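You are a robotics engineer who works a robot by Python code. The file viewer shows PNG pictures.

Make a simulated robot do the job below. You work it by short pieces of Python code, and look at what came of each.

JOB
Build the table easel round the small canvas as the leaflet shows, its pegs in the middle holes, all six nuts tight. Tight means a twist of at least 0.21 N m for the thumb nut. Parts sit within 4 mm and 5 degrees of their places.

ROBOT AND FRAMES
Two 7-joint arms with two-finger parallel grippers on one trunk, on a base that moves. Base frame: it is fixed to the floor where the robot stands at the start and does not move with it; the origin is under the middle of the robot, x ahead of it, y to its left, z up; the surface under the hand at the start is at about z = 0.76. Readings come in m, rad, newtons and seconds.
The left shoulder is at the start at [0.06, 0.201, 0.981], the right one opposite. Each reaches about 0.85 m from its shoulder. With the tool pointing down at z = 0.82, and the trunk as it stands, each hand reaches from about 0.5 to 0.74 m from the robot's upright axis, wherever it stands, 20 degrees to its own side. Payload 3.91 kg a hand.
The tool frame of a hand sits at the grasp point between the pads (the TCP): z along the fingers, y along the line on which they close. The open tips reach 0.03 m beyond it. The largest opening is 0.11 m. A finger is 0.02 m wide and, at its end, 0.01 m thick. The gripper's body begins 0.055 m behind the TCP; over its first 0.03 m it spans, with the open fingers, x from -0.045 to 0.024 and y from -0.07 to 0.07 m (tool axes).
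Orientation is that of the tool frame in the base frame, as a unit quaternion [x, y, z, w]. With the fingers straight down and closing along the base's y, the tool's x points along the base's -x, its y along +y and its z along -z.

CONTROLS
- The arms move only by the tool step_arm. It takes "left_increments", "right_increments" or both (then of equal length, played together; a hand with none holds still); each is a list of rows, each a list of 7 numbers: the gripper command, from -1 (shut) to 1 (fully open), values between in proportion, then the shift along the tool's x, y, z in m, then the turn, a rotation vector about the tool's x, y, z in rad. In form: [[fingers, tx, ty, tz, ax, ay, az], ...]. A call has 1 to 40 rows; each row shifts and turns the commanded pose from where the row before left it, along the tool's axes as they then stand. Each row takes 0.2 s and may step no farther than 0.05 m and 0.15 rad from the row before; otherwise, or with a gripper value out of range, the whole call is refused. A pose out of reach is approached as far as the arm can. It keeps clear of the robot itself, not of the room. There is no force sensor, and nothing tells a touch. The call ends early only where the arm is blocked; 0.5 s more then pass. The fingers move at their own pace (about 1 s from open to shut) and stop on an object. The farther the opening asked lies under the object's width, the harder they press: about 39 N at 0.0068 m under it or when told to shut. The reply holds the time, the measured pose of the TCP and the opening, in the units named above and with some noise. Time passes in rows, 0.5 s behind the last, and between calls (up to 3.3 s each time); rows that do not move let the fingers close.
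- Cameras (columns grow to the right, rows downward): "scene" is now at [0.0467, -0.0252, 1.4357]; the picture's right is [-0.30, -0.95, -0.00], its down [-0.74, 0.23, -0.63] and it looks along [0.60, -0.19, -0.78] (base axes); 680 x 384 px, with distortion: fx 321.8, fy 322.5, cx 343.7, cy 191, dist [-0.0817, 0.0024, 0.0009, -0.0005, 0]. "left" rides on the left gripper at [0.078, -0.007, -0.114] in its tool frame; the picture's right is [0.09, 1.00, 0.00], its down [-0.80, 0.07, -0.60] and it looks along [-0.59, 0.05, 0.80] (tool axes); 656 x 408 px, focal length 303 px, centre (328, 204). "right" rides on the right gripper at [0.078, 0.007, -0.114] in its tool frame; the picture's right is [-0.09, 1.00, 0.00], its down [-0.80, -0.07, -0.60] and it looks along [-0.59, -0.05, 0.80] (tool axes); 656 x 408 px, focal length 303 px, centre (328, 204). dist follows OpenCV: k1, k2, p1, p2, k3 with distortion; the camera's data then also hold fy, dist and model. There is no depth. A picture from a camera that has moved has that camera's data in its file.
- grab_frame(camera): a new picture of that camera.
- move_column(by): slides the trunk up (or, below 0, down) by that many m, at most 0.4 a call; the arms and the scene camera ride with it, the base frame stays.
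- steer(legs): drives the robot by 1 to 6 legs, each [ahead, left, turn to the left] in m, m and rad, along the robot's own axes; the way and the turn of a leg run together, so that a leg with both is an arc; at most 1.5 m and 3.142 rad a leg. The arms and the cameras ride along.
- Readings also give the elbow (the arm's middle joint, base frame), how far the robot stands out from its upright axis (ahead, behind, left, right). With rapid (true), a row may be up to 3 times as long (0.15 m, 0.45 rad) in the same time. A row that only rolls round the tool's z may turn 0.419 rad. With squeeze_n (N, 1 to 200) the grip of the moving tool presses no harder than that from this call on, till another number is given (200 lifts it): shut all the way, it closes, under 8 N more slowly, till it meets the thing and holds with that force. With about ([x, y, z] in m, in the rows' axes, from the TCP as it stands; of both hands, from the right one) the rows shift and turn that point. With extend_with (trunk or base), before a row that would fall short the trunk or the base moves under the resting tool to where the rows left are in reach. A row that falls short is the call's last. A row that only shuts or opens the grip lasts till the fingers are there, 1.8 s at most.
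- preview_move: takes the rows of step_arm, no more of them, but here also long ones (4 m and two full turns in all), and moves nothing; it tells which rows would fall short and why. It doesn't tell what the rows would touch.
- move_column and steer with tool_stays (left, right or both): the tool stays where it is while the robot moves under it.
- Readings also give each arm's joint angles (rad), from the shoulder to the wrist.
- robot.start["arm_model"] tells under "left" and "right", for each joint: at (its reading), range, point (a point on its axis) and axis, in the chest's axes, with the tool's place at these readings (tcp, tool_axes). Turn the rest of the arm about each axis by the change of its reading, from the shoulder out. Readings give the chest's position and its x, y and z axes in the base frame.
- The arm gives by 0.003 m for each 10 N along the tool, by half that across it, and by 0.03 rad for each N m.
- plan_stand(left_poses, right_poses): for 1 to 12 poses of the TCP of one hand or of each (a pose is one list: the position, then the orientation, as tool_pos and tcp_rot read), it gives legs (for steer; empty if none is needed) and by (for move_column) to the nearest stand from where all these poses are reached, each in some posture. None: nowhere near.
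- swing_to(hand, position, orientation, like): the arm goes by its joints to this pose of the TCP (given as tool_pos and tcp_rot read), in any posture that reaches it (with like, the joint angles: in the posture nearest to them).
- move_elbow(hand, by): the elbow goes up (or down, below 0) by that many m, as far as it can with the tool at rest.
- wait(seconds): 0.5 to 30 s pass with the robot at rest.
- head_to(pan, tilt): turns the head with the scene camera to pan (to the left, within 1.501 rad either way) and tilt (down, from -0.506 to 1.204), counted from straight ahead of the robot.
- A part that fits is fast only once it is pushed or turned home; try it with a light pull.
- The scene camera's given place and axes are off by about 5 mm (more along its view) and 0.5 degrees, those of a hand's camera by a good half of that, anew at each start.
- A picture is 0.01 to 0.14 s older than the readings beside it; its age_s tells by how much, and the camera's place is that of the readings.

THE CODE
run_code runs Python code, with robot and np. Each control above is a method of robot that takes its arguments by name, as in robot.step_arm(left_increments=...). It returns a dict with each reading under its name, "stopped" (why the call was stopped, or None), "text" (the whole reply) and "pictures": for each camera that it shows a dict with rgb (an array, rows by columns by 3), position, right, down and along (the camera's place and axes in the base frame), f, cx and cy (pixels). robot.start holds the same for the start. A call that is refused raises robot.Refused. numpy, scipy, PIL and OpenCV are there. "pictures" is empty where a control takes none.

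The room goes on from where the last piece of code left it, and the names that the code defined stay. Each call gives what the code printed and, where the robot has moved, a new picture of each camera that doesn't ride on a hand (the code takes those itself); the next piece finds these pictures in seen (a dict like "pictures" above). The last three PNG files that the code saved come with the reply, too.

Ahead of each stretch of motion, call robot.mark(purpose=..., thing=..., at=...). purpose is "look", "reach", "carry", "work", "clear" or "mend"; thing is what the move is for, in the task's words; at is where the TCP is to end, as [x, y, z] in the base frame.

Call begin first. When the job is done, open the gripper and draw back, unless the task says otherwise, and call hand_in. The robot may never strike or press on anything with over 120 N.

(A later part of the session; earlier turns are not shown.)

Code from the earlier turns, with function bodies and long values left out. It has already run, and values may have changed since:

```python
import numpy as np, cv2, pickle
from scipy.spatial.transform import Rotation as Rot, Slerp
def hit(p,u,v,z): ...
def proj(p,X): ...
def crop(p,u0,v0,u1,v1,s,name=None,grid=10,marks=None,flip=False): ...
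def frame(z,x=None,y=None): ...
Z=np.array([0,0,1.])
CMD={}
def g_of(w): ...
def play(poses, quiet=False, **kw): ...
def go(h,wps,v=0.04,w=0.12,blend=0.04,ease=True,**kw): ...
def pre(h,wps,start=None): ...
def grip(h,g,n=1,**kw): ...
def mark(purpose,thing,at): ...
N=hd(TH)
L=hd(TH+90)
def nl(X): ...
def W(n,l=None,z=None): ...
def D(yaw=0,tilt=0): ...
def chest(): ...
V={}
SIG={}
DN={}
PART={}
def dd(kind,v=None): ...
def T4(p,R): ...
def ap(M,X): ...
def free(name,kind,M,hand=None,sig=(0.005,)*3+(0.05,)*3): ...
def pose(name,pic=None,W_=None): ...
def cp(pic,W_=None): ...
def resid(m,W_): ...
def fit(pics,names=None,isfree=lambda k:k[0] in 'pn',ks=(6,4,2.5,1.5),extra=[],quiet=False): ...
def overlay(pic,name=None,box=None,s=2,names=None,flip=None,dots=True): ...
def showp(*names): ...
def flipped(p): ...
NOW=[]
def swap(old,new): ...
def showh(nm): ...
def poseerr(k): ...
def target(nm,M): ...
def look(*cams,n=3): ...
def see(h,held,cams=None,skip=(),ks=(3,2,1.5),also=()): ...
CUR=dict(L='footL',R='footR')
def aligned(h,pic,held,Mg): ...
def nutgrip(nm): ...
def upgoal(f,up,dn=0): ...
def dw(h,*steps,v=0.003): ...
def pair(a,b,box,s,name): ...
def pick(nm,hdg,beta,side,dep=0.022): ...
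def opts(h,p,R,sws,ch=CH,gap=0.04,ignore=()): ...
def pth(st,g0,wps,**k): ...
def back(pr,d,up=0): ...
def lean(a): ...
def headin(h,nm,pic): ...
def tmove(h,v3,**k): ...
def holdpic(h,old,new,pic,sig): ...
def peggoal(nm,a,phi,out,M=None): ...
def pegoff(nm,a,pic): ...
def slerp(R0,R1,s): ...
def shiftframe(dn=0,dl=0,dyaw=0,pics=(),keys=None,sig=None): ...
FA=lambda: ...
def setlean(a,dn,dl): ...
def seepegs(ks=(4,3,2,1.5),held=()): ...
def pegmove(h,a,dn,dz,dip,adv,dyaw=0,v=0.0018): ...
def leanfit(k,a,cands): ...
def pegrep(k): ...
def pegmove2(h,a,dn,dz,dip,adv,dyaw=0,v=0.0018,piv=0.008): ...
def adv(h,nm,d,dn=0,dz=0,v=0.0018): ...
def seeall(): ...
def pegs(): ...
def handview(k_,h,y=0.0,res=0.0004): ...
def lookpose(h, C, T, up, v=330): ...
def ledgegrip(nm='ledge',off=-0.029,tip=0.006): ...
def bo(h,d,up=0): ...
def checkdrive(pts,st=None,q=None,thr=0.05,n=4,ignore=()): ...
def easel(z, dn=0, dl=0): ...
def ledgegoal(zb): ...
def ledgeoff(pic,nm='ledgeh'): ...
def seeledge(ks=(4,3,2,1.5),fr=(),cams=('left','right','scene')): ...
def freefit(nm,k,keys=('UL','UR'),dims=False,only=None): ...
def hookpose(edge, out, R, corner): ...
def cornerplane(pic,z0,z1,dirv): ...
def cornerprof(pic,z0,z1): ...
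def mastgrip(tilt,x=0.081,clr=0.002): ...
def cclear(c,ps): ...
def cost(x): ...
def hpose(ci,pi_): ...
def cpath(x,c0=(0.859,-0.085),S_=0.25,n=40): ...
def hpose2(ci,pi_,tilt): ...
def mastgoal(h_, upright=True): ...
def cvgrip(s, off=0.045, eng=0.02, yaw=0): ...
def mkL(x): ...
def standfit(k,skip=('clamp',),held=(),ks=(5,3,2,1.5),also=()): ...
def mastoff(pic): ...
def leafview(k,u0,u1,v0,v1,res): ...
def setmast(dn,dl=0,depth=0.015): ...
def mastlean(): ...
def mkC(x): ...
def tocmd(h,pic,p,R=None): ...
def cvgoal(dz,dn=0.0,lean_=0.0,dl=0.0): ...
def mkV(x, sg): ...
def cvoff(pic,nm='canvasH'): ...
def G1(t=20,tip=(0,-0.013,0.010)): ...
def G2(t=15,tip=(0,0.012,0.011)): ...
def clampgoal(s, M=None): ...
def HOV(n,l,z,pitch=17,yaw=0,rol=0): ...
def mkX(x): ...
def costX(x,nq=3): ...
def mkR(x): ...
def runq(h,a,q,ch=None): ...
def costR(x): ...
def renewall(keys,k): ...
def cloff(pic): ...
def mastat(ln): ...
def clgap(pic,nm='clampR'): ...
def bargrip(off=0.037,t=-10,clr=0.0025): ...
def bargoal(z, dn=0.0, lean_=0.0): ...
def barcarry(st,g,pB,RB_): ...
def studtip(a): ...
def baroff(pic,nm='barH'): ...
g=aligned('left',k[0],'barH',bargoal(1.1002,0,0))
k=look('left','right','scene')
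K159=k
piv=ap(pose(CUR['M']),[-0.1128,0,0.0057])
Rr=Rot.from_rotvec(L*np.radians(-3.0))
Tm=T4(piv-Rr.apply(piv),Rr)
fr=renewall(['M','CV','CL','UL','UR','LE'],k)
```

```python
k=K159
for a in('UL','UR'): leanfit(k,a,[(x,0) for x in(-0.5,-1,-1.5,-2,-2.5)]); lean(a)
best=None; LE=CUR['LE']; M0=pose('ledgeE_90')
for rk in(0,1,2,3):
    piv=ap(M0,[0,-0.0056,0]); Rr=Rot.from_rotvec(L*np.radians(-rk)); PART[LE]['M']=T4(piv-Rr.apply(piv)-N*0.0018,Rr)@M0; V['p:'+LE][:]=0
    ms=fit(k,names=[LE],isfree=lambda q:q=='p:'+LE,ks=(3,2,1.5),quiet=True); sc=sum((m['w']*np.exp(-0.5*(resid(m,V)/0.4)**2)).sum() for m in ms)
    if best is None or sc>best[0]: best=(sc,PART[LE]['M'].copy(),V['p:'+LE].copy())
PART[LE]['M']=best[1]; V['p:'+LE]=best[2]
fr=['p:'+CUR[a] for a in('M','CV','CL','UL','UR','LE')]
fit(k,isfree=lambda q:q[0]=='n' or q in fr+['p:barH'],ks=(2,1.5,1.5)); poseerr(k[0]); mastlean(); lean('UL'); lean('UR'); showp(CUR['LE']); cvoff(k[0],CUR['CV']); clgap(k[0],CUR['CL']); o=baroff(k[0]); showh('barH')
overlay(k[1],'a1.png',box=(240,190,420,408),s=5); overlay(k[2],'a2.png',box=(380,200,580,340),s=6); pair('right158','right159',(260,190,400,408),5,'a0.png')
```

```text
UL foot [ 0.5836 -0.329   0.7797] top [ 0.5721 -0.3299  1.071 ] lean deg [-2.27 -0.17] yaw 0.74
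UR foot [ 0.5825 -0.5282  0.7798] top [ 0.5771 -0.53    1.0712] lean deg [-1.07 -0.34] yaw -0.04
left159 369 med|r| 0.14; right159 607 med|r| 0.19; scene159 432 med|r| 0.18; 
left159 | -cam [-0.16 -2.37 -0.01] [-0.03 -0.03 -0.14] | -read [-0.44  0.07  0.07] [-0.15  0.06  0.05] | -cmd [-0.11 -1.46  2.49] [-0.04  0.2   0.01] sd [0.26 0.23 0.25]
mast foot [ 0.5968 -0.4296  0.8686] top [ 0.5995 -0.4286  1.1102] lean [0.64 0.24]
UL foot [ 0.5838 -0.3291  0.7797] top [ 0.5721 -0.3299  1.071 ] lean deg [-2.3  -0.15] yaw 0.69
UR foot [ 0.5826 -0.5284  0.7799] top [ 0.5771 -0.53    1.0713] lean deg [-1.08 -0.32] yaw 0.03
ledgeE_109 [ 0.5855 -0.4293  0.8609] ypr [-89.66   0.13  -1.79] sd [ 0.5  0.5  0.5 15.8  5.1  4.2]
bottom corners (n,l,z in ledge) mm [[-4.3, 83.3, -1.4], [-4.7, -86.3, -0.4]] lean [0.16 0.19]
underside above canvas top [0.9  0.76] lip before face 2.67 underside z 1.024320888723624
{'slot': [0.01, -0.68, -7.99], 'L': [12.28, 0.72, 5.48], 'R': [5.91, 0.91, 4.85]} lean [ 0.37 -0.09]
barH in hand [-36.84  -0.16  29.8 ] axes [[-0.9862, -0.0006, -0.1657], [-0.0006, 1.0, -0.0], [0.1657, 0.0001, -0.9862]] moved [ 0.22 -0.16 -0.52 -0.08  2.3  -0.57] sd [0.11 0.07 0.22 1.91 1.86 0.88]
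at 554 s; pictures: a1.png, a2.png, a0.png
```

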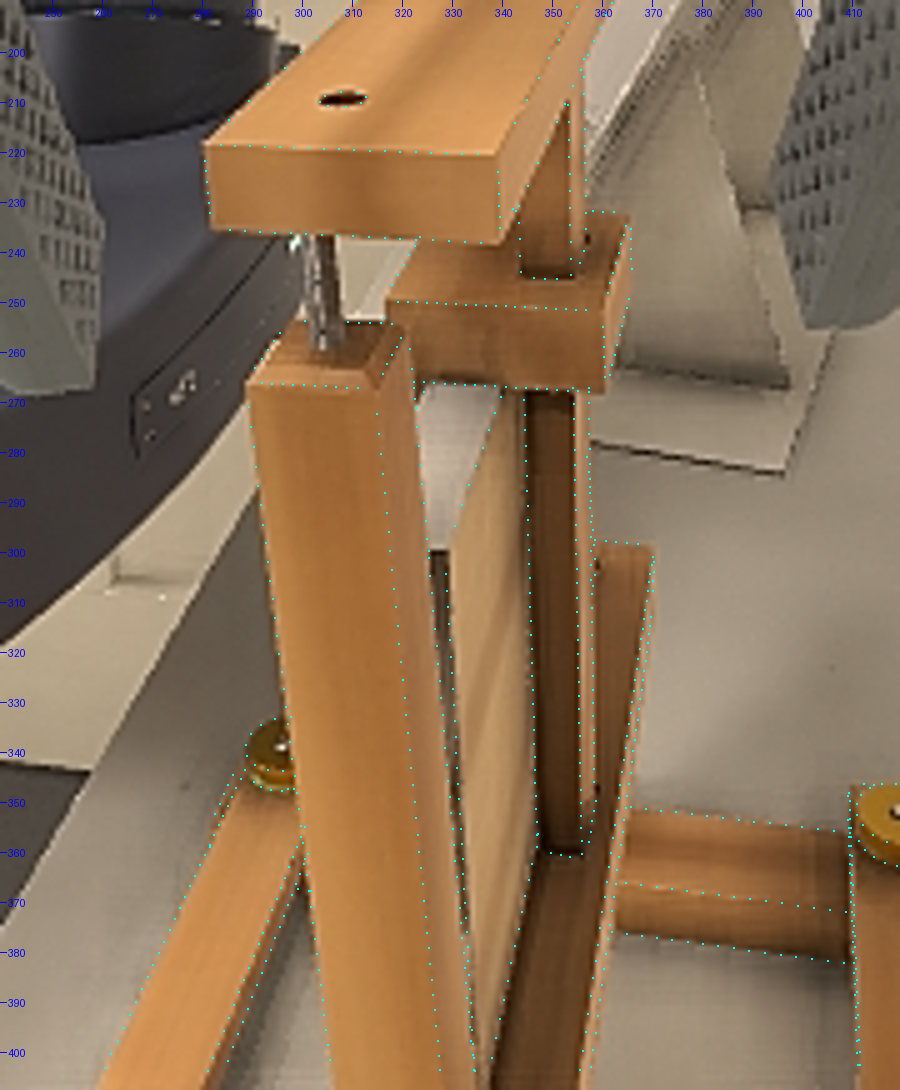

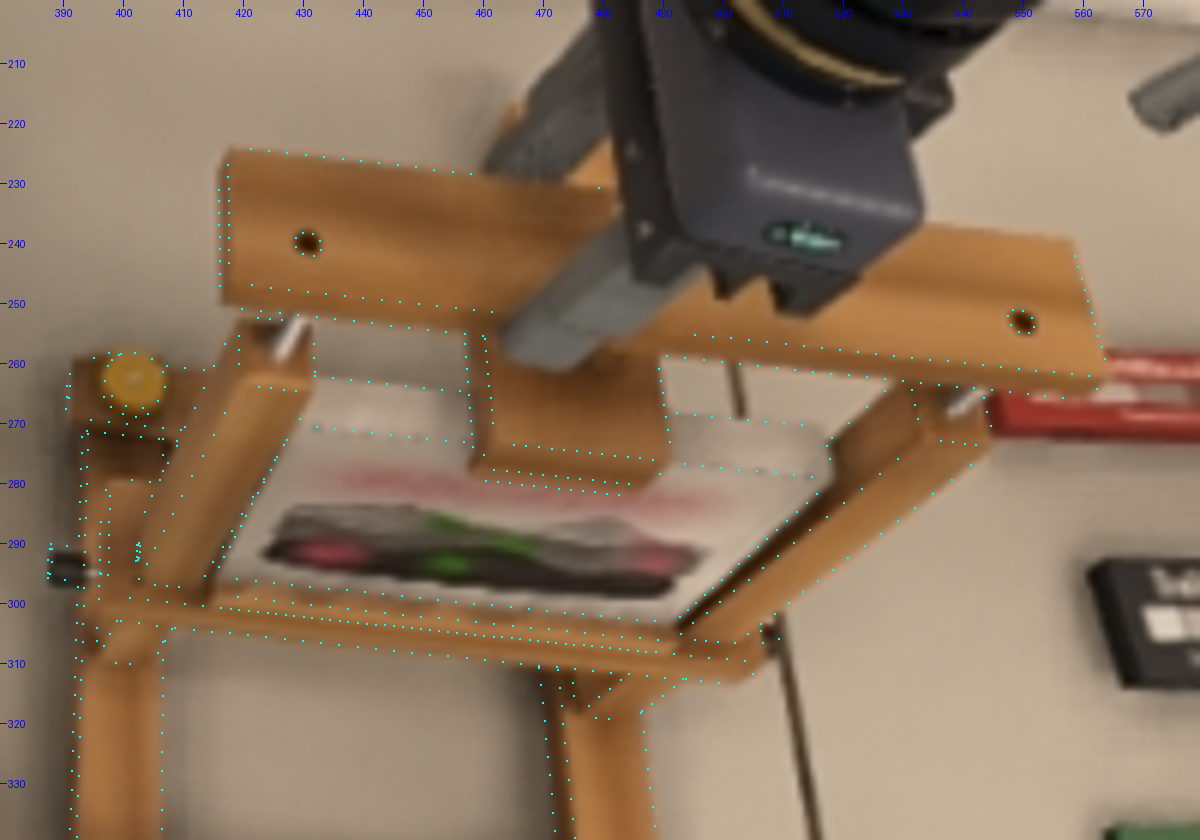

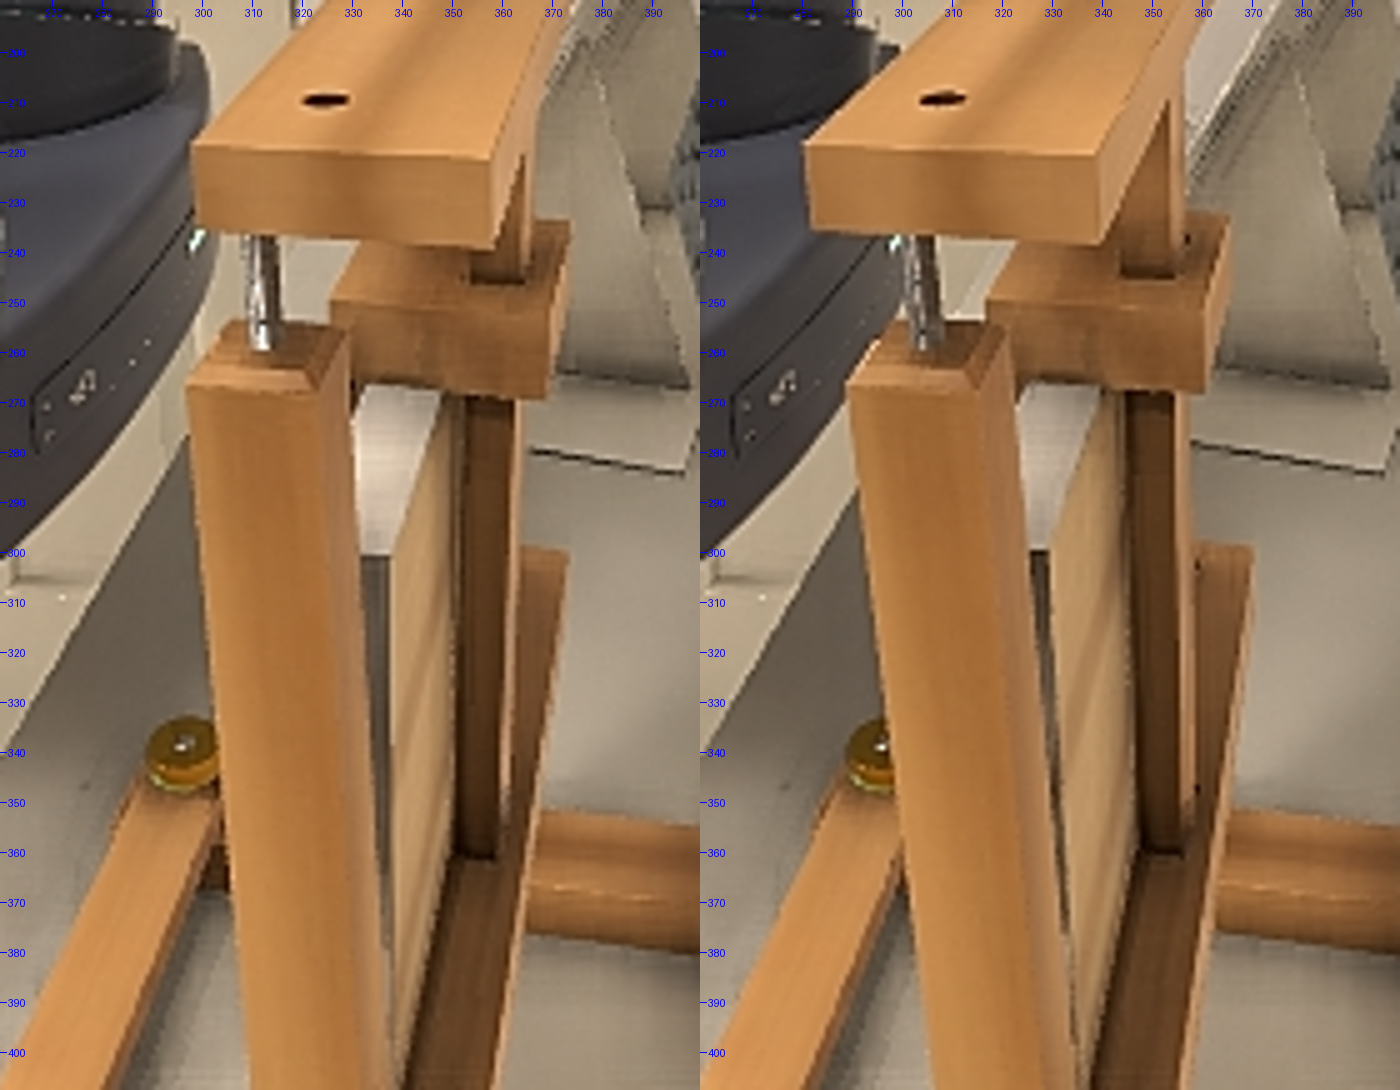

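```python
def refit(k,leans=(-3,-2.5,-2,-1.5,-1,-0.5,0,0.5),held='barH',dm=None):
    fr=renewall(['M','CV','CL','UL','UR','LE'],k); h_=['p:'+held] if held else []
    if dm is not None:
        piv=ap(pose(CUR['M']),[-0.1128,0,0.0057]); Rr=Rot.from_rotvec(L*dm/0.235); Tm=T4(piv-Rr.apply(piv),Rr)
        for a in('M','CV','CL'): PART[CUR[a]]['M']=Tm@PART[CUR[a]]['M']
    fit(k,names=[x for x in NOW if 'p:'+x not in fr],isfree=lambda q:q[0]=='n' or q in h_,ks=(4,2.5,1.5),quiet=True)
    for a in('UL','UR'): leanfit(k,a,[(x,0) for x in leans])
    LE=CUR['LE']; M0=pose('ledgeE_90'); best=None; sh=(nl(pose(CUR['UL'])[:3,0])[0]+nl(pose(CUR['UR'])[:3,0])[0])/2*0.085
    for rk in(0,1,2,3,4,5):
        piv=ap(M0,[0,-0.0056,0]); Rr=Rot.from_rotvec(L*np.radians(-rk)); PART[LE]['M']=T4(piv-Rr.apply(piv)+N*sh,Rr)@M0; V['p:'+LE][:]=0
        ms=fit(k,names=[LE],isfree=lambda q:q=='p:'+LE,ks=(3,2,1.5),quiet=True); sc=sum((m['w']*np.exp(-0.5*(resid(m,V)/0.4)**2)).sum() for m in ms)
        if best is None or sc>best[0]: best=(sc,PART[LE]['M'].copy(),V['p:'+LE].copy())
    PART[LE]['M']=best[1]; V['p:'+LE]=best[2]
    fit(k,isfree=lambda q:q[0]=='n' or q in fr+h_,ks=(4,2.5,1.5,1.5)); poseerr(k[0]); mastlean(); lean('UL'); lean('UR'); showp(CUR['LE']); cvoff(k[0],CUR['CV']); clgap(k[0],CUR['CL'])
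mark('mend','top bar onto the studs',CMD['left'][0]+W(-0.007,0,0.0015))
play({'left':dw('left',(-7,0,1.5),v=0.002)},quiet=True)
k=look('left','right','scene'); K160=k; refit(k,dm=-0.007); o=baroff(k[0])
overlay(k[1],'a1.png',box=(240,190,420,408),s=4); overlay(k[2],'a2.png',box=(380,200,580,340),s=6); overlay(k[0],'a0.png',box=(303,350,353,395),s=10)
```

```text
left160 374 med|r| 0.17; right160 640 med|r| 0.18; scene160 441 med|r| 0.20; 
left160 | -cam [ 0.59 -1.39 -1.25] [-0.02 -0.01 -0.11] | -read [-0.47 -1.32 -0.12] [-0.08  0.03  0.03] | -cmd [ 0.32 -1.55  1.3 ] [ 0.03  0.17 -0.01] sd [0.26 0.23 0.25]
mast foot [ 0.5955 -0.4305  0.8686] top [ 0.5936 -0.4287  1.1102] lean [-0.44  0.43]
UL foot [ 0.5838 -0.3291  0.7798] top [ 0.5686 -0.329   1.0709] lean deg [-2.99  0.01] yaw 0.38
UR foot [ 0.5825 -0.5285  0.7798] top [ 0.5713 -0.5299  1.0711] lean deg [-2.19 -0.28] yaw 0.26
ledgeE_115 [ 0.5846 -0.4295  0.8612] ypr [-90.08   0.04   0.14] sd [ 0.5  0.3  0.4 11.6  4.7  3.4]
bottom corners (n,l,z in ledge) mm [[-5.1, 83.5, -1.3], [-4.3, -86.1, -0.4]] lean [-0.92  0.28]
underside above canvas top [1.01 0.79] lip before face 2.56 underside z 1.0245951053164475
{'slot': [-0.63, -0.63, -7.84], 'L': [9.55, -0.26, 5.77], 'R': [5.72, 0.77, 5.25]} lean [ 0.33 -0.11]
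at 555 s; pictures: scene, a1.png, a2.png, a0.png
```

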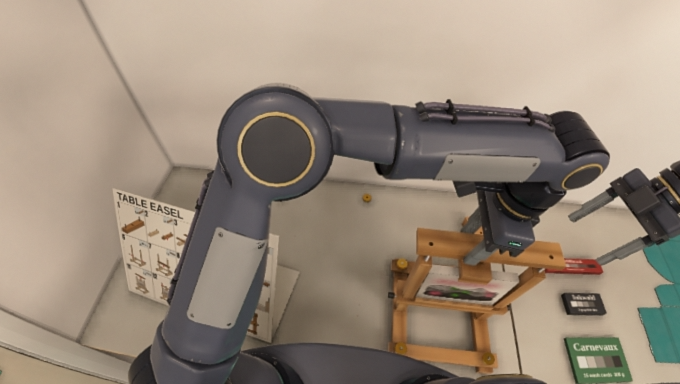

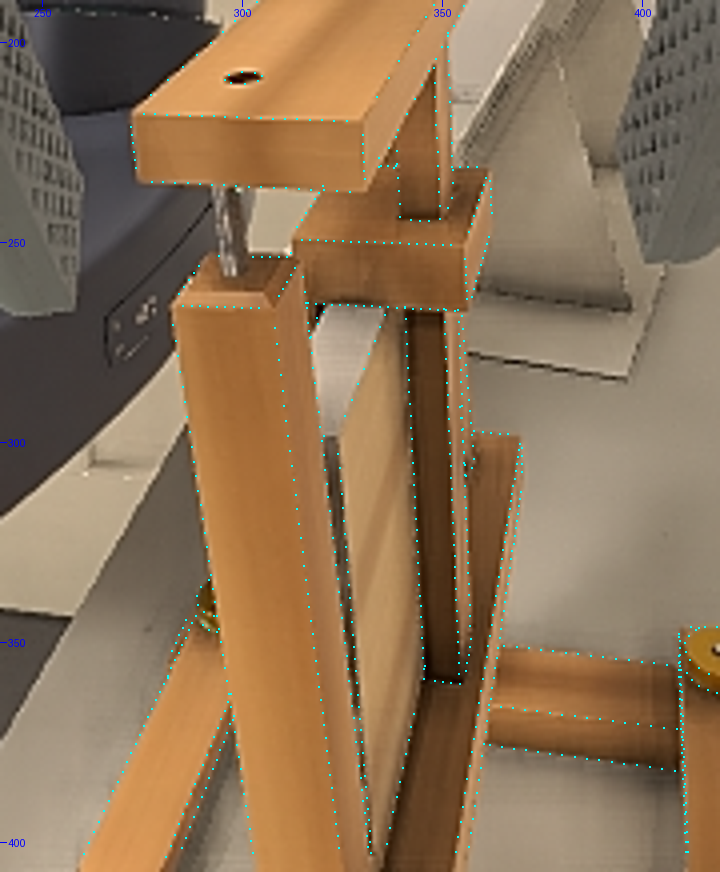

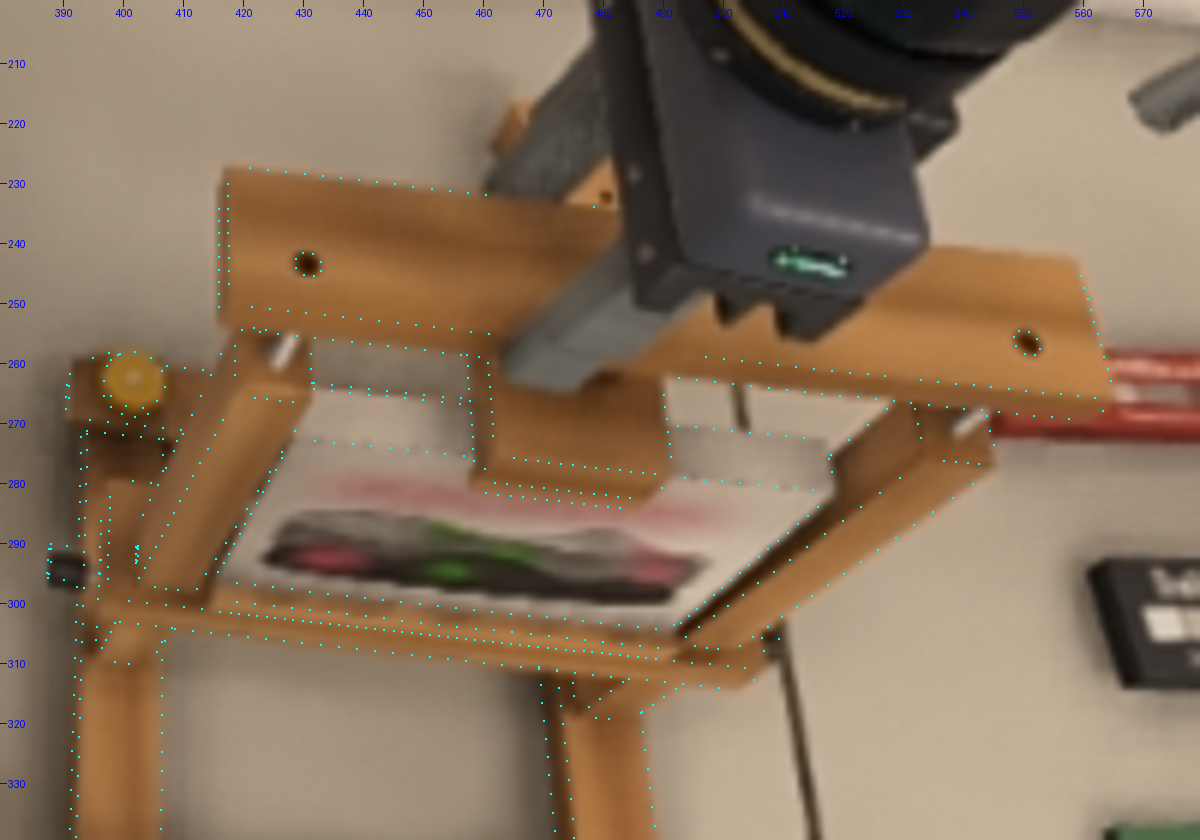

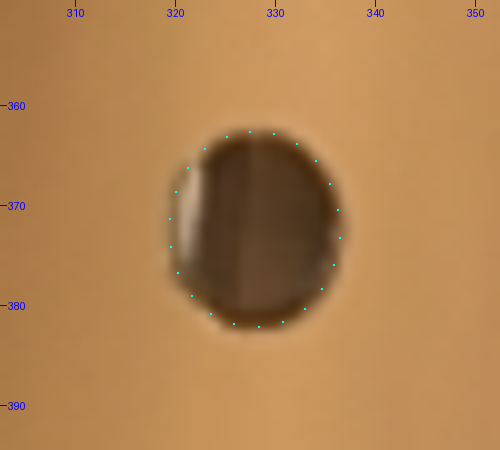

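```python
play({'left':dw('left',(-9,0,0),v=0.002)},quiet=True)
k=look('left','right','scene'); K161=k; refit(k,dm=-0.009,leans=(-3.5,-3,-2.5,-2,-1.5,-1,-0.5,0)); o=baroff(k[0])
overlay(k[1],'a1.png',box=(240,190,420,408),s=4); overlay(k[2],'a2.png',box=(380,200,580,340),s=6); overlay(k[0],'a0.png',box=(303,350,353,395),s=10)
```

```text
left161 362 med|r| 0.16; right161 656 med|r| 0.16; scene161 417 med|r| 0.19; 
left161 | -cam [ 0.05 -2.2  -0.89] [-0.03  0.01 -0.13] | -read [-0.64 -1.48 -0.09] [-0.12  0.04  0.03] | -cmd [ 0.   -0.59 -0.67] [0.18 0.03 0.13] sd [0.26 0.23 0.25]
mast foot [ 0.5955 -0.431   0.8686] top [ 0.5844 -0.429   1.11  ] lean [-2.62  0.48]
UL foot [ 0.5837 -0.3289  0.7798] top [ 0.5788 -0.3318  1.0712] lean deg [-0.96 -0.56] yaw 0.83
UR foot [ 0.5824 -0.5287  0.7797] top [ 0.5696 -0.5289  1.071 ] lean deg [-2.51 -0.03] yaw 0.84
ledgeE_121 [ 0.5845 -0.4296  0.8612] ypr [-90.19   0.21   2.23] sd [ 0.6  0.3  0.5 11.5  5.9  3. ]
bottom corners (n,l,z in ledge) mm [[-4.5, 84.0, -1.5], [-4.4, -85.7, 0.1]] lean [-3.05  0.33]
underside above canvas top [1.23 0.84] lip before face 2.86 underside z 1.0244466530338991
{'slot': [-0.64, 0.74, -9.54], 'L': [-11.03, 3.76, 3.71], 'R': [-1.38, 0.61, 3.1]} lean [ 0.19 -0.26]
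at 557 s; pictures: scene, a1.png, a2.png, a0.png
```

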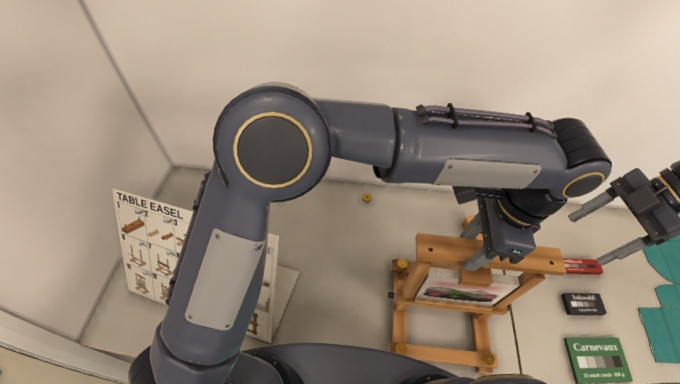

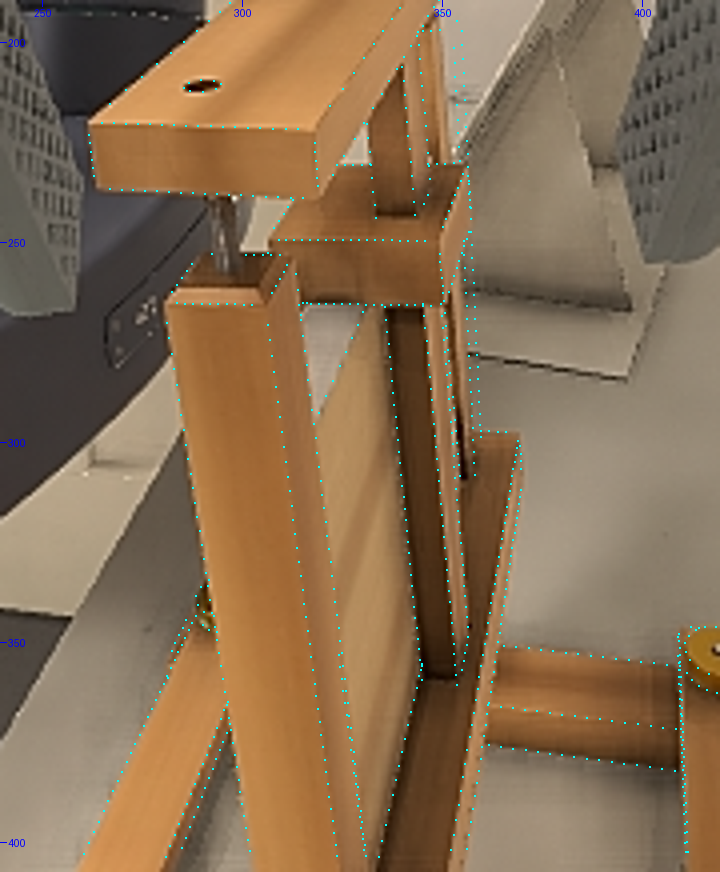

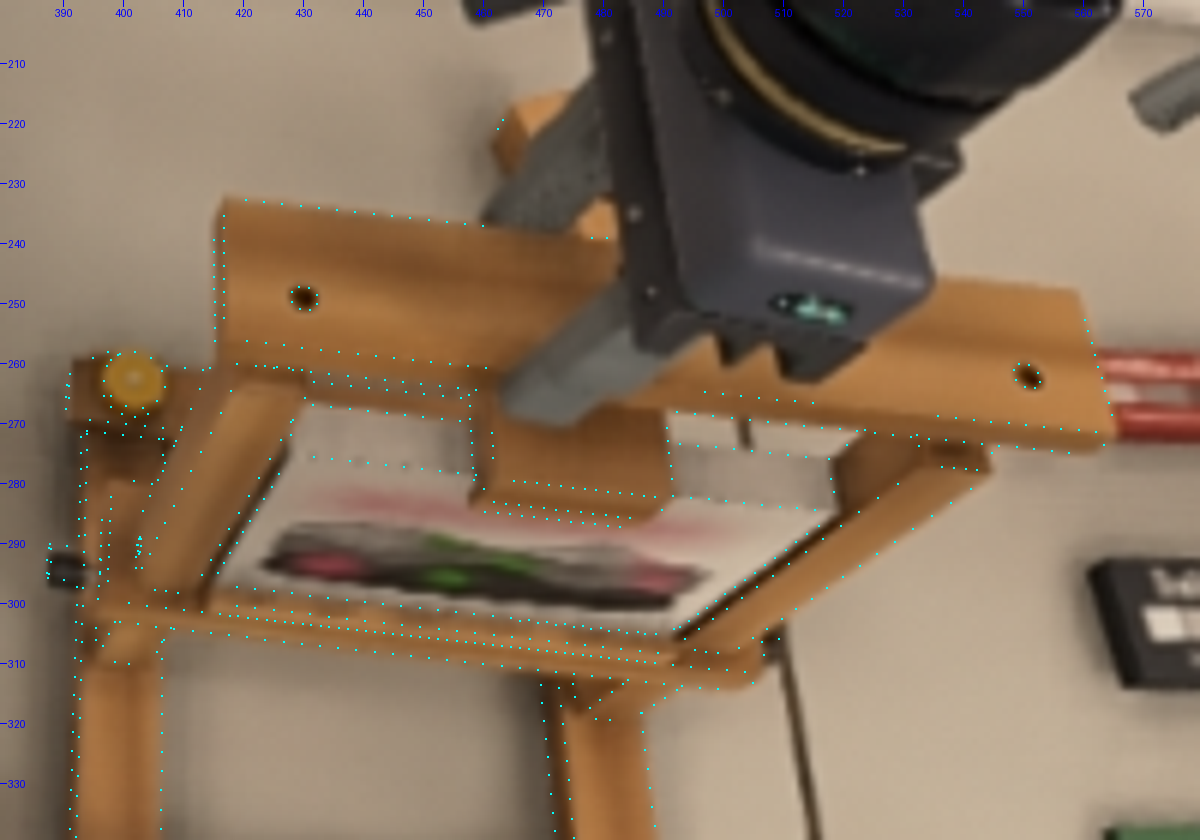

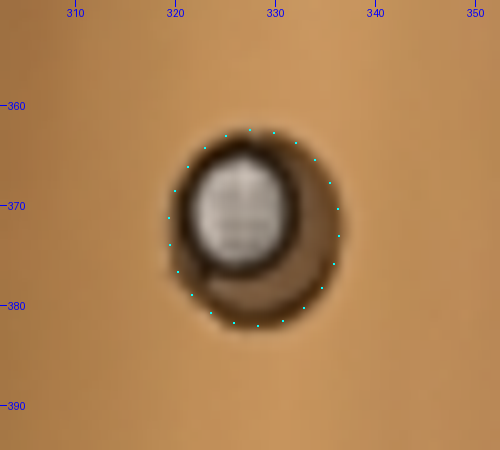

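```python
def holeL(pic,u,v,z=1.0968):
    X=hit(flipped(cp(pic)),u,v,z); d=dd('bar'); print('left hole - stud',(nl(ap(pose('barH',pic),[-d['hx'],d['hy'],0])-X)*1000).round(2),'stud',nl(X)); return X
X=holeL(k[0],326.4,370.6)
setlean('UL',-3,0); fit(k,names=[CUR['UL']],isfree=lambda q:q=='p:'+CUR['UL'],ks=(1.5,1.5)); lean('UL'); baroff(k[0])
# right stud from the right camera
c_=flipped(cp(k[1])); print(proj(c_,np.array([studtip('UR')-Z*0.012,studtip('UR')-Z*0.024])))
overlay(k[1],'a1.png',box=(255,200,335,280),s=11)
```

```text
left hole - stud [-1.02 -0.13  4.13] stud [ 0.5685 -0.3281  1.0968]
right161 5 med|r| 0.16; scene161 30 med|r| 0.28; 
UL foot [ 0.5838 -0.3291  0.7799] top [ 0.5702 -0.3278  1.0711] lean deg [-2.67  0.26] yaw 0.66
{'slot': [-0.64, 0.74, -9.54], 'L': [-1.59, -0.58, 3.91], 'R': [-1.38, 0.61, 3.1]} lean [ 0.19 -0.26]
[[294.5582 243.9801]
 [295.7779 257.0329]]
at 557 s; pictures: a1.png
```

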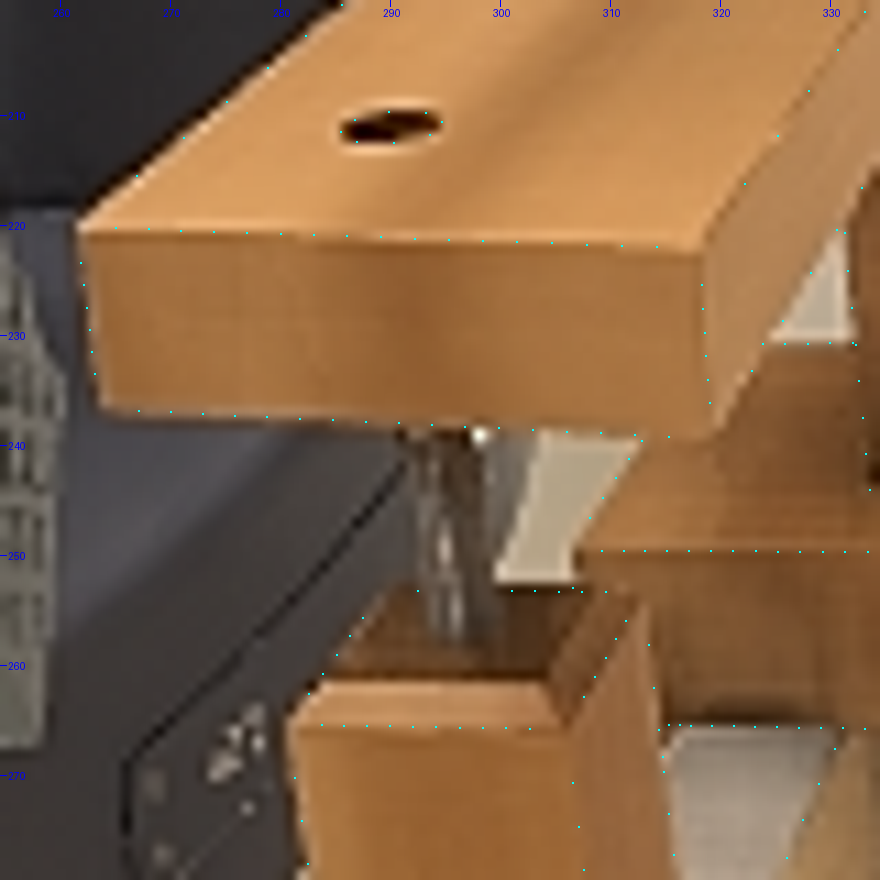

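```python
mark('work','top bar down onto the uprights',target('barH',bargoal(1.0725))[0])
play({'left':dw('left',(1.0,-0.2,-2.0),(1.0,-0.2,-7.5),v=0.002)},quiet=True)
k=see('left','barH',cams=('left','right','scene'),ks=(2.5,1.5,1.5),also=[CUR['UR'],CUR['M']]); K162=k; o=baroff(k[0]); showh('barH')
overlay(k[1],'a1.png',box=(255,200,335,280),s=8); overlay(k[0],'a0.png',box=(303,350,353,395),s=10)
```

```text
left162 400 med|r| 0.18; right162 653 med|r| 0.19; scene162 402 med|r| 0.22; 
left162 | -cam [-0.45 -1.93 -0.78] [-0.02 -0.01 -0.16] | -read [-0.35 -1.14 -0.38] [-0.01 -0.09 -0.13] | -cmd [-0.08 -0.56 -0.57] [ 0.17  0.13 -0.01] sd [0.24 0.18 0.25]
{'slot': [0.4, 2.97, -17.26], 'L': [-0.55, -0.69, -3.45], 'R': [-0.93, 0.79, -4.29]} lean [ 0.3  -0.24]
barH in hand [-36.8   -0.18  29.75] axes [[-0.986, -0.0009, -0.1666], [-0.0009, 1.0, -0.0001], [0.1666, 0.0001, -0.986]] moved [ 0.2  -0.18 -0.46 -0.08  1.33 -0.86] sd [0.1  0.07 0.2  1.92 2.01 0.89]
at 558 s; pictures: scene, a1.png, a0.png
```

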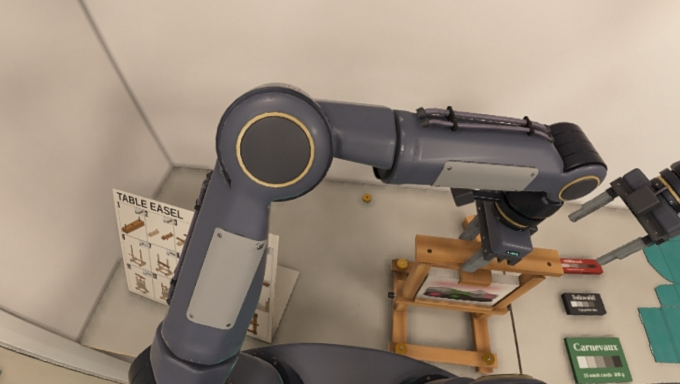

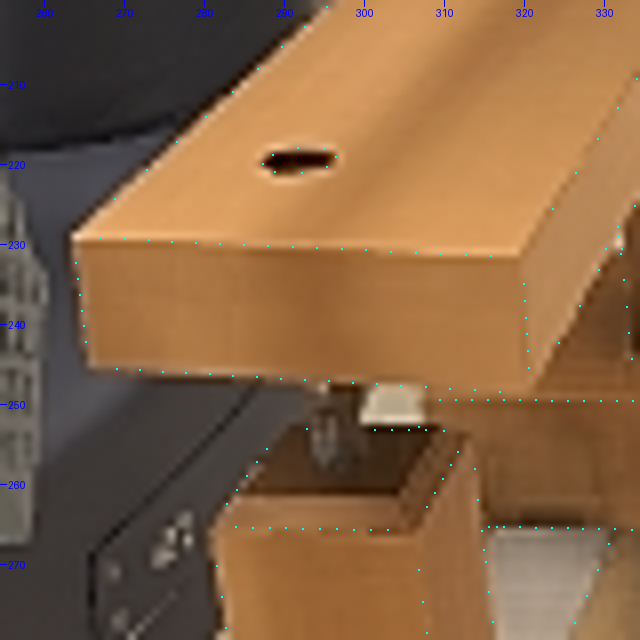

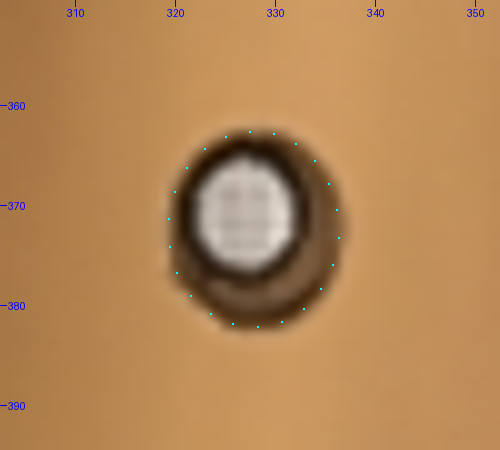

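```python
def nomeasel(z):
    a=ap(upgoal('L',0),[0,0,0.0109]); b=ap(upgoal('R',0),[0,0,0.0109]); x=b-a; x[2]=0; c=(a+b)/2; c[2]=z; return T4(c,frame(Z,x=x))
def barnom(z,dn=0.0):
    E=nomeasel(z); d=dd('bar'); return T4(E[:3,3]+N*dn-E[:3,1]*d['hy'],E[:3,:3])
print(nl(nomeasel(1.07)[:3,3]),nl(nomeasel(1.07)[:3,0]))
p0,R0=CMD['left']; g=aligned('left',k[0],'barH',barnom(1.0765))
go('left',[(p0-Z*0.004,),(g[0]+Z*0.006,g[1]),g],v=0.0025,w=0.01,ease=False,quiet=True)
k=look('left','right','scene'); K163=k; refit(k,dm=0.0155,leans=(-0.5,0,0.5)); o=baroff(k[0]); showh('barH')
overlay(k[1],'a1.png',box=(240,190,420,408),s=4); overlay(k[2],'a2.png',box=(380,200,580,340),s=6); overlay(k[0],'a0.png',s=1)
```

```text
[ 0.5833 -0.4286  1.07  ] [-0.0036 -1.      0.    ]
left163 375 med|r| 0.17; right163 564 med|r| 0.18; scene163 385 med|r| 0.23; 
left163 | -cam [ 0.43 -2.26 -0.95] [-0.05 -0.03 -0.14] | -read [ 0.47 -1.22 -0.04] [-0.23 -0.   -0.11] | -cmd [-0.67 -1.53  0.53] [ 0.11  0.01 -0.07] sd [0.26 0.23 0.25]
mast foot [ 0.5993 -0.4295  0.869 ] top [ 0.6001 -0.4319  1.1106] lean [ 0.2  -0.55]
UL foot [ 0.5837 -0.3289  0.78  ] top [ 0.5875 -0.3296  1.0714] lean deg [ 0.76 -0.14] yaw 0.45
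UR foot [ 0.5827 -0.5287  0.78  ] top [ 0.5829 -0.5296  1.0715] lean deg [ 0.04 -0.17] yaw 0.4
ledgeE_127 [ 0.5883 -0.4295  0.8607] ypr [-90.16   0.02  -0.08] sd [ 0.5  0.5  0.5 15.1  4.8  4. ]
bottom corners (n,l,z in ledge) mm [[-4.9, 83.9, 0.0], [-4.5, -85.7, 0.9]] lean [0.16 0.28]
underside above canvas top [ 0.09 -0.08] lip before face 3.84 underside z 1.0246357629829927
{'slot': [-0.92, 2.2, -33.07], 'L': [-4.79, 0.07, -20.15], 'R': [-0.68, 0.08, -19.77]} lean [-0.13  0.11]
barH in hand [-36.81  -0.2   29.88] axes [[-0.9859, -0.0005, -0.1676], [-0.0004, 1.0, -0.0002], [0.1676, -0.0001, -0.9859]] moved [ 0.18 -0.2  -0.59  0.14  0.32 -0.47] sd [0.11 0.09 0.24 1.92 1.75 0.99]
at 560 s; pictures: scene, a1.png, a2.png, a0.png
```

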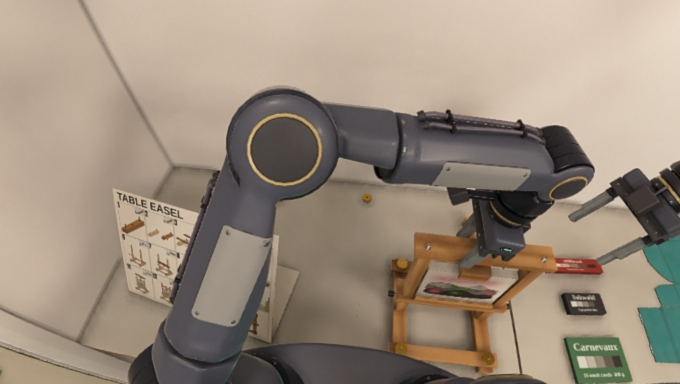

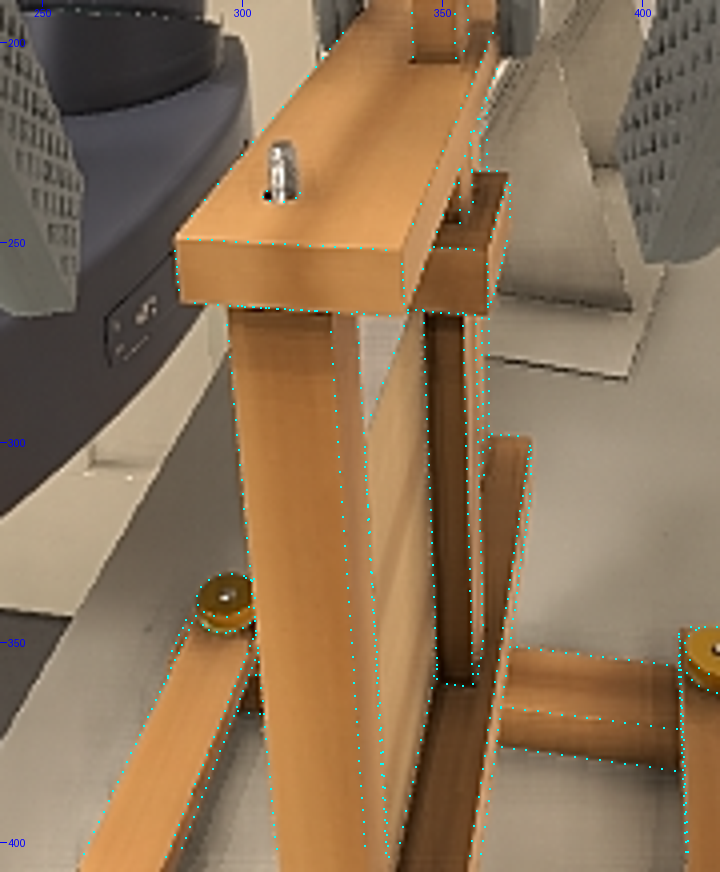

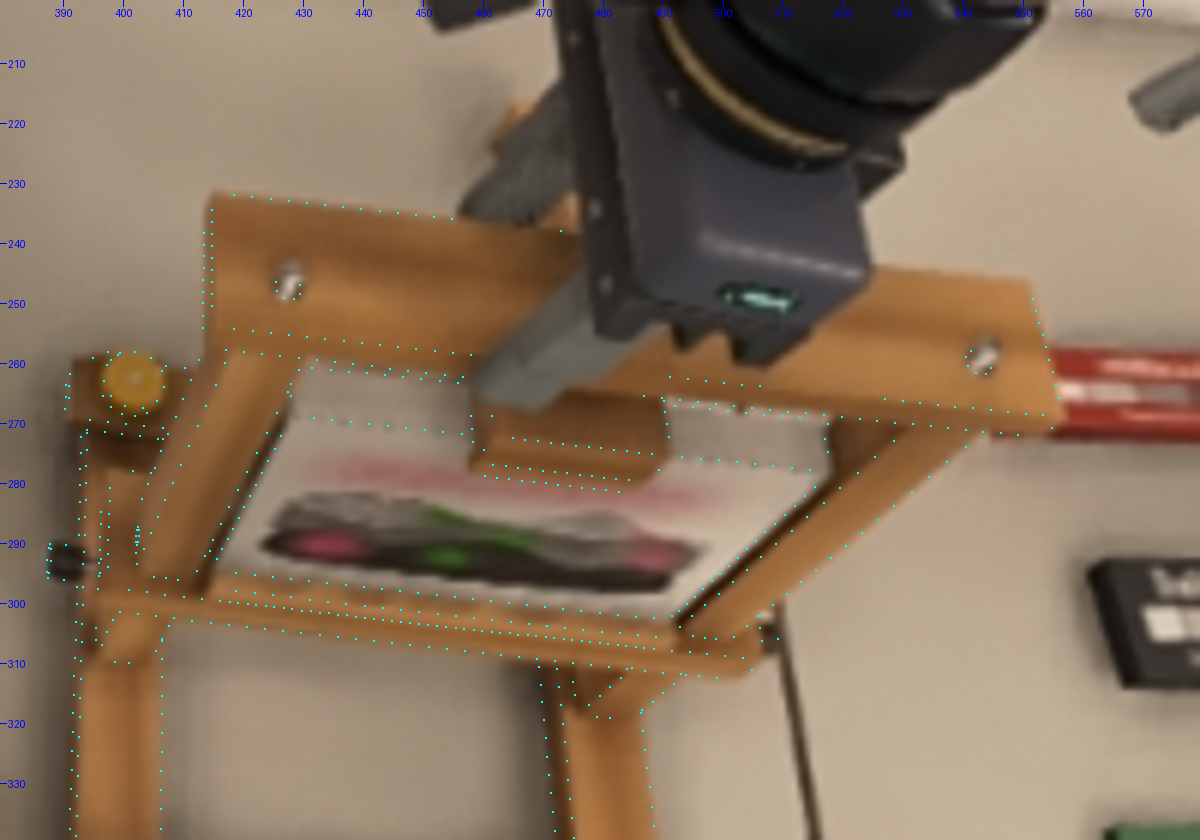

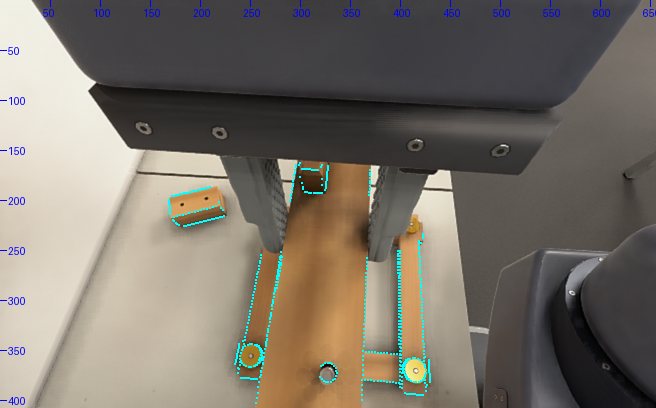

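```python
print('bar',nl(pose('barH',k[0])[:3,3]),'nominal',nl(barnom(1.0735)[:3,3]))
play({'left':dw('left',(0.8,0.8,-5.0),v=0.002)},quiet=True)
k=see('left','barH',cams=('left','right','scene'),ks=(2.5,1.5,1.5),also=[CUR['UR']]); K164=k; print('bar',nl(pose('barH',k[0])[:3,3]),np.degrees(nl(pose('barH',k[0])[:3,2])[:2])); showh('barH')
c_=flipped(cp(k[1])); d=dd('bar'); hR=ap(pose('barH',k[0]),[d['hx'],d['hy'],d['H']])
crop(c_,270,205,360,295,10,'a1.png',marks=proj(c_,np.array([hR+Z*z for z in(0,0.005,0.01,0.015)])))
```

```text
bar [ 0.5898 -0.4296  1.0775] nominal [ 0.5904 -0.4286  1.0735]
left164 375 med|r| 0.21; right164 550 med|r| 0.19; scene164 382 med|r| 0.22; 
left164 | -cam [ 0.03 -2.21 -0.57] [ 0.06 -0.01 -0.11] | -read [-0.92 -2.17 -1.35] [-0.03 -0.05 -0.1 ] | -cmd [-0.96 -2.11  1.52] [ 0.31 -0.04 -0.06] sd [0.19 0.18 0.2 ]
bar [ 0.5903 -0.4293  1.0734] [-0.1874 -0.0054]
barH in hand [-36.82  -0.22  29.86] axes [[-0.9856, -0.001, -0.169], [-0.0009, 1.0, -0.0004], [0.169, -0.0003, -0.9856]] moved [ 0.2  -0.22 -0.57  0.28 -1.12 -0.99] sd [0.1  0.09 0.23 1.93 1.77 1.  ]
at 561 s; pictures: scene, a1.png
```

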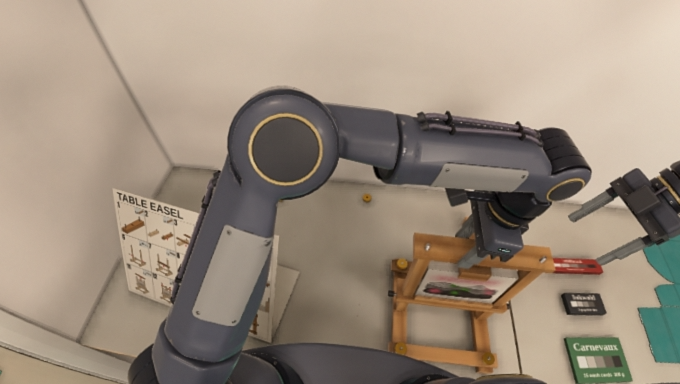

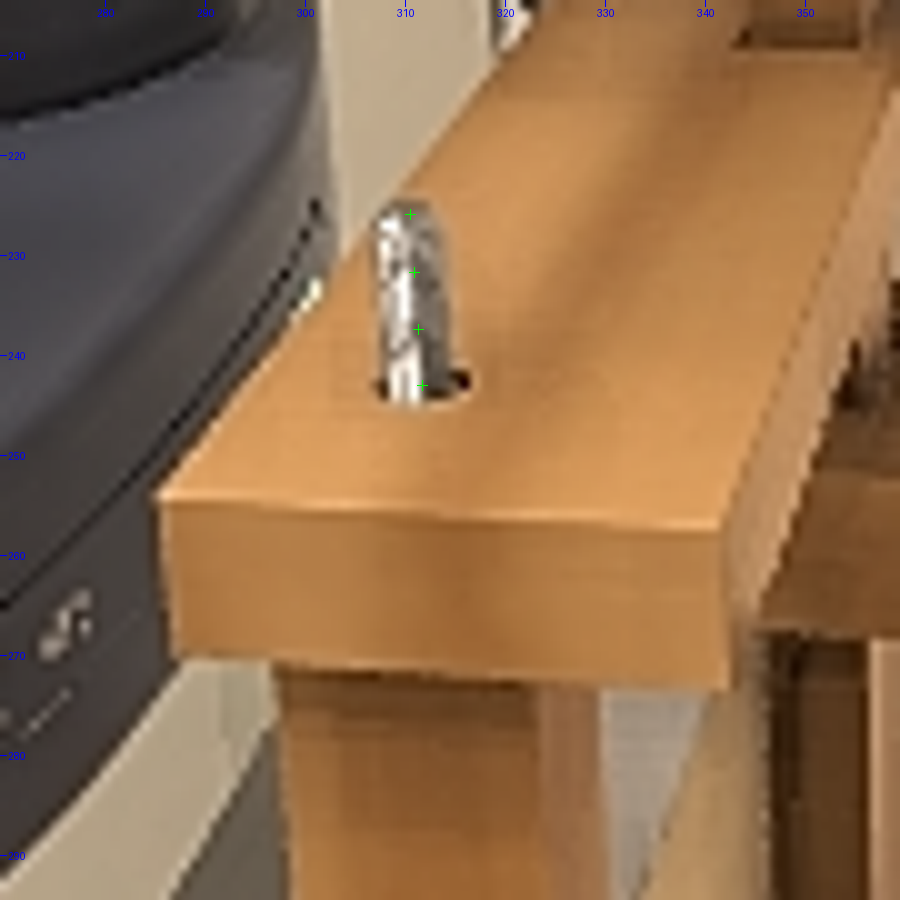

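```python
pL0,RL0=CMD['left']; pR0,RR0=CMD['right']
mark('clear','top bar',pL0+Z*0.06); grip('left',g_of(0.062),quiet=True)
free('barE','bar',pose('barH',K164[0]),sig=[0.002,0.003,0.002,0.02,0.01,0.02]); swap('barH','barE'); CUR['B']='barE'
V['d:upright'][DN['upright'].index('hs')]=0.031; setlean('UL',0,0)
k=see('left',None,cams=('left','right','scene'),ks=(3,2,1.5),also=['barE',CUR['UR']]); K165=k; showp('barE'); lean('UR')
overlay(k[1],'a1.png',box=(240,190,420,408),s=4)
def steady(z,t,up=False):
    M=pose(CUR['UR']); c=ap(M,[z-0.7799,0,0.0109]); yw=np.degrees(np.arctan2(-nl(M[:3,1])[0],nl(M[:3,1])[1])); R=D(90+yw,t) if not up else D(-90+yw,-t)
    tip=c+L*(0.0075-0.011*np.cos(np.radians(t))); return tip-R.apply(Z)*0.03,R
for z,t in((0.95,45),(0.96,60),(0.98,75)):
    print(z,t); opts('right',*steady(z,t),(-70,-90,-110),ch=chest(),gap=0.05)
pn=nutgrip('nut3'); print(nl(pn)); opts('left',pn,D(0,0),(0,20),ch=chest(),gap=0.045,ignore=('nut3',)); pre('left',[(pL0+Z*0.08,),(W(0.85,-0.25,1.1),D(0,0)),(pn,D(0,0))]);
```

```text
left165 347 med|r| 0.20; right165 573 med|r| 0.19; scene165 374 med|r| 0.22; 
left165 | -cam [ 0.74 -3.14 -0.54] [-0.11  0.05 -0.08] | -read [-0.94 -0.6  -0.3 ] [-0.09 -0.04 -0.09] | -cmd [-0.01 -1.11 -0.63] [ 0.31  0.06 -0.04] sd [0.26 0.19 0.26]
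barE [ 0.5902 -0.4292  1.0732] ypr [-90.31   0.03  -0.05] sd [0.2 0.2 0.2 7.3 1.5 1.2]
UR foot [ 0.5825 -0.5289  0.7799] top [ 0.5819 -0.5286  1.0714] lean deg [-0.12  0.05] yaw 0.65
0.95 45
   sw -70 [ 1.71  0.98  1.36  1.9  -0.58  1.24 -1.69] elbow [ 0.29 -0.74  1.21] [(16, 'body-upR_126'), (26, 'body-barE')] chest 0.167
   sw -90 [ 1.74  1.25  1.6   1.9  -0.82  1.43 -1.46] elbow [ 0.28 -0.75  1.12] [(16, 'body-upR_126'), (26, 'body-barE')] chest 0.167
   sw -90 [ 1.74  1.25  1.6   1.89  2.32 -1.43  1.68] elbow [ 0.28 -0.75  1.12] [(16, 'body-upR_126'), (26, 'body-barE')] chest 0.167
   sw -110 [ 1.7   1.52  1.81  1.9  -1.02  1.67 -1.28] elbow [ 0.29 -0.74  1.03] [(16, 'body-upR_126'), (26, 'body-barE')] chest 0.167
   sw -110 [ 1.7   1.52  1.81  1.89  2.12 -1.67  1.86] elbow [ 0.29 -0.74  1.03] [(16, 'body-upR_126'), (26, 'body-barE')] chest 0.167
0.96 60
   sw -70 [ 1.7   1.06  1.28  1.78 -0.38  1.35 -1.86] elbow [ 0.29 -0.75  1.19] [(36, 'body-upR_126'), (41, 'body-barE')] chest 0.167
   sw -90 [ 1.74  1.31  1.53  1.78 -0.63  1.48 -1.61] elbow [ 0.27 -0.75  1.1 ] [(36, 'body-upR_126'), (41, 'body-barE')] chest 0.167
   sw -110 [ 1.72  1.57  1.76  1.78 -0.83  1.67 -1.4 ] elbow [ 0.28 -0.73  1.02] [(36, 'body-upR_126'), (41, 'body-barE')] chest 0.167
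0.98 75
   sw -70 [ 1.68  1.13  1.21  1.69 -0.19  1.47 -1.96] elbow [ 0.3  -0.75  1.16] [(50, 'body-barE'), (53, 'body-upR_126')] chest 0.170
   sw -90 [ 1.74  1.37  1.48  1.69 -0.43  1.55 -1.7 ] elbow [ 0.28 -0.75  1.08] [(50, 'body-barE'), (53, 'body-upR_126')] chest 0.170
   sw -110 [ 1.73  1.62  1.72  1.69 -0.64  1.69 -1.47] elbow [ 0.28 -0.73  1.  ] [(50, 'body-barE'), (53, 'body-upR_126')] chest 0.170
[ 0.916  -0.2177  0.7915]
   sw 0 [-0.29  1.79 -0.34  0.21 -0.    1.25  0.33] elbow [ 0.64 -0.12  1.1 ] [(40, 'elbow-leaflet'), (45, 'upper-leaflet')] chest 0.341
   sw 20 [-0.25  1.78  0.    0.22 -0.36  1.26  0.37] elbow [ 0.64 -0.11  1.09] [(29, 'elbow-leaflet'), (38, 'upper-leaflet')] chest 0.341
   sw 20 [-0.25  1.78  0.    0.21  2.78 -1.26 -2.78] elbow [ 0.64 -0.11  1.09] [(28, 'elbow-leaflet'), (38, 'upper-leaflet')] chest 0.341
every row is in reach
at 562 s; pictures: scene, a1.png
```

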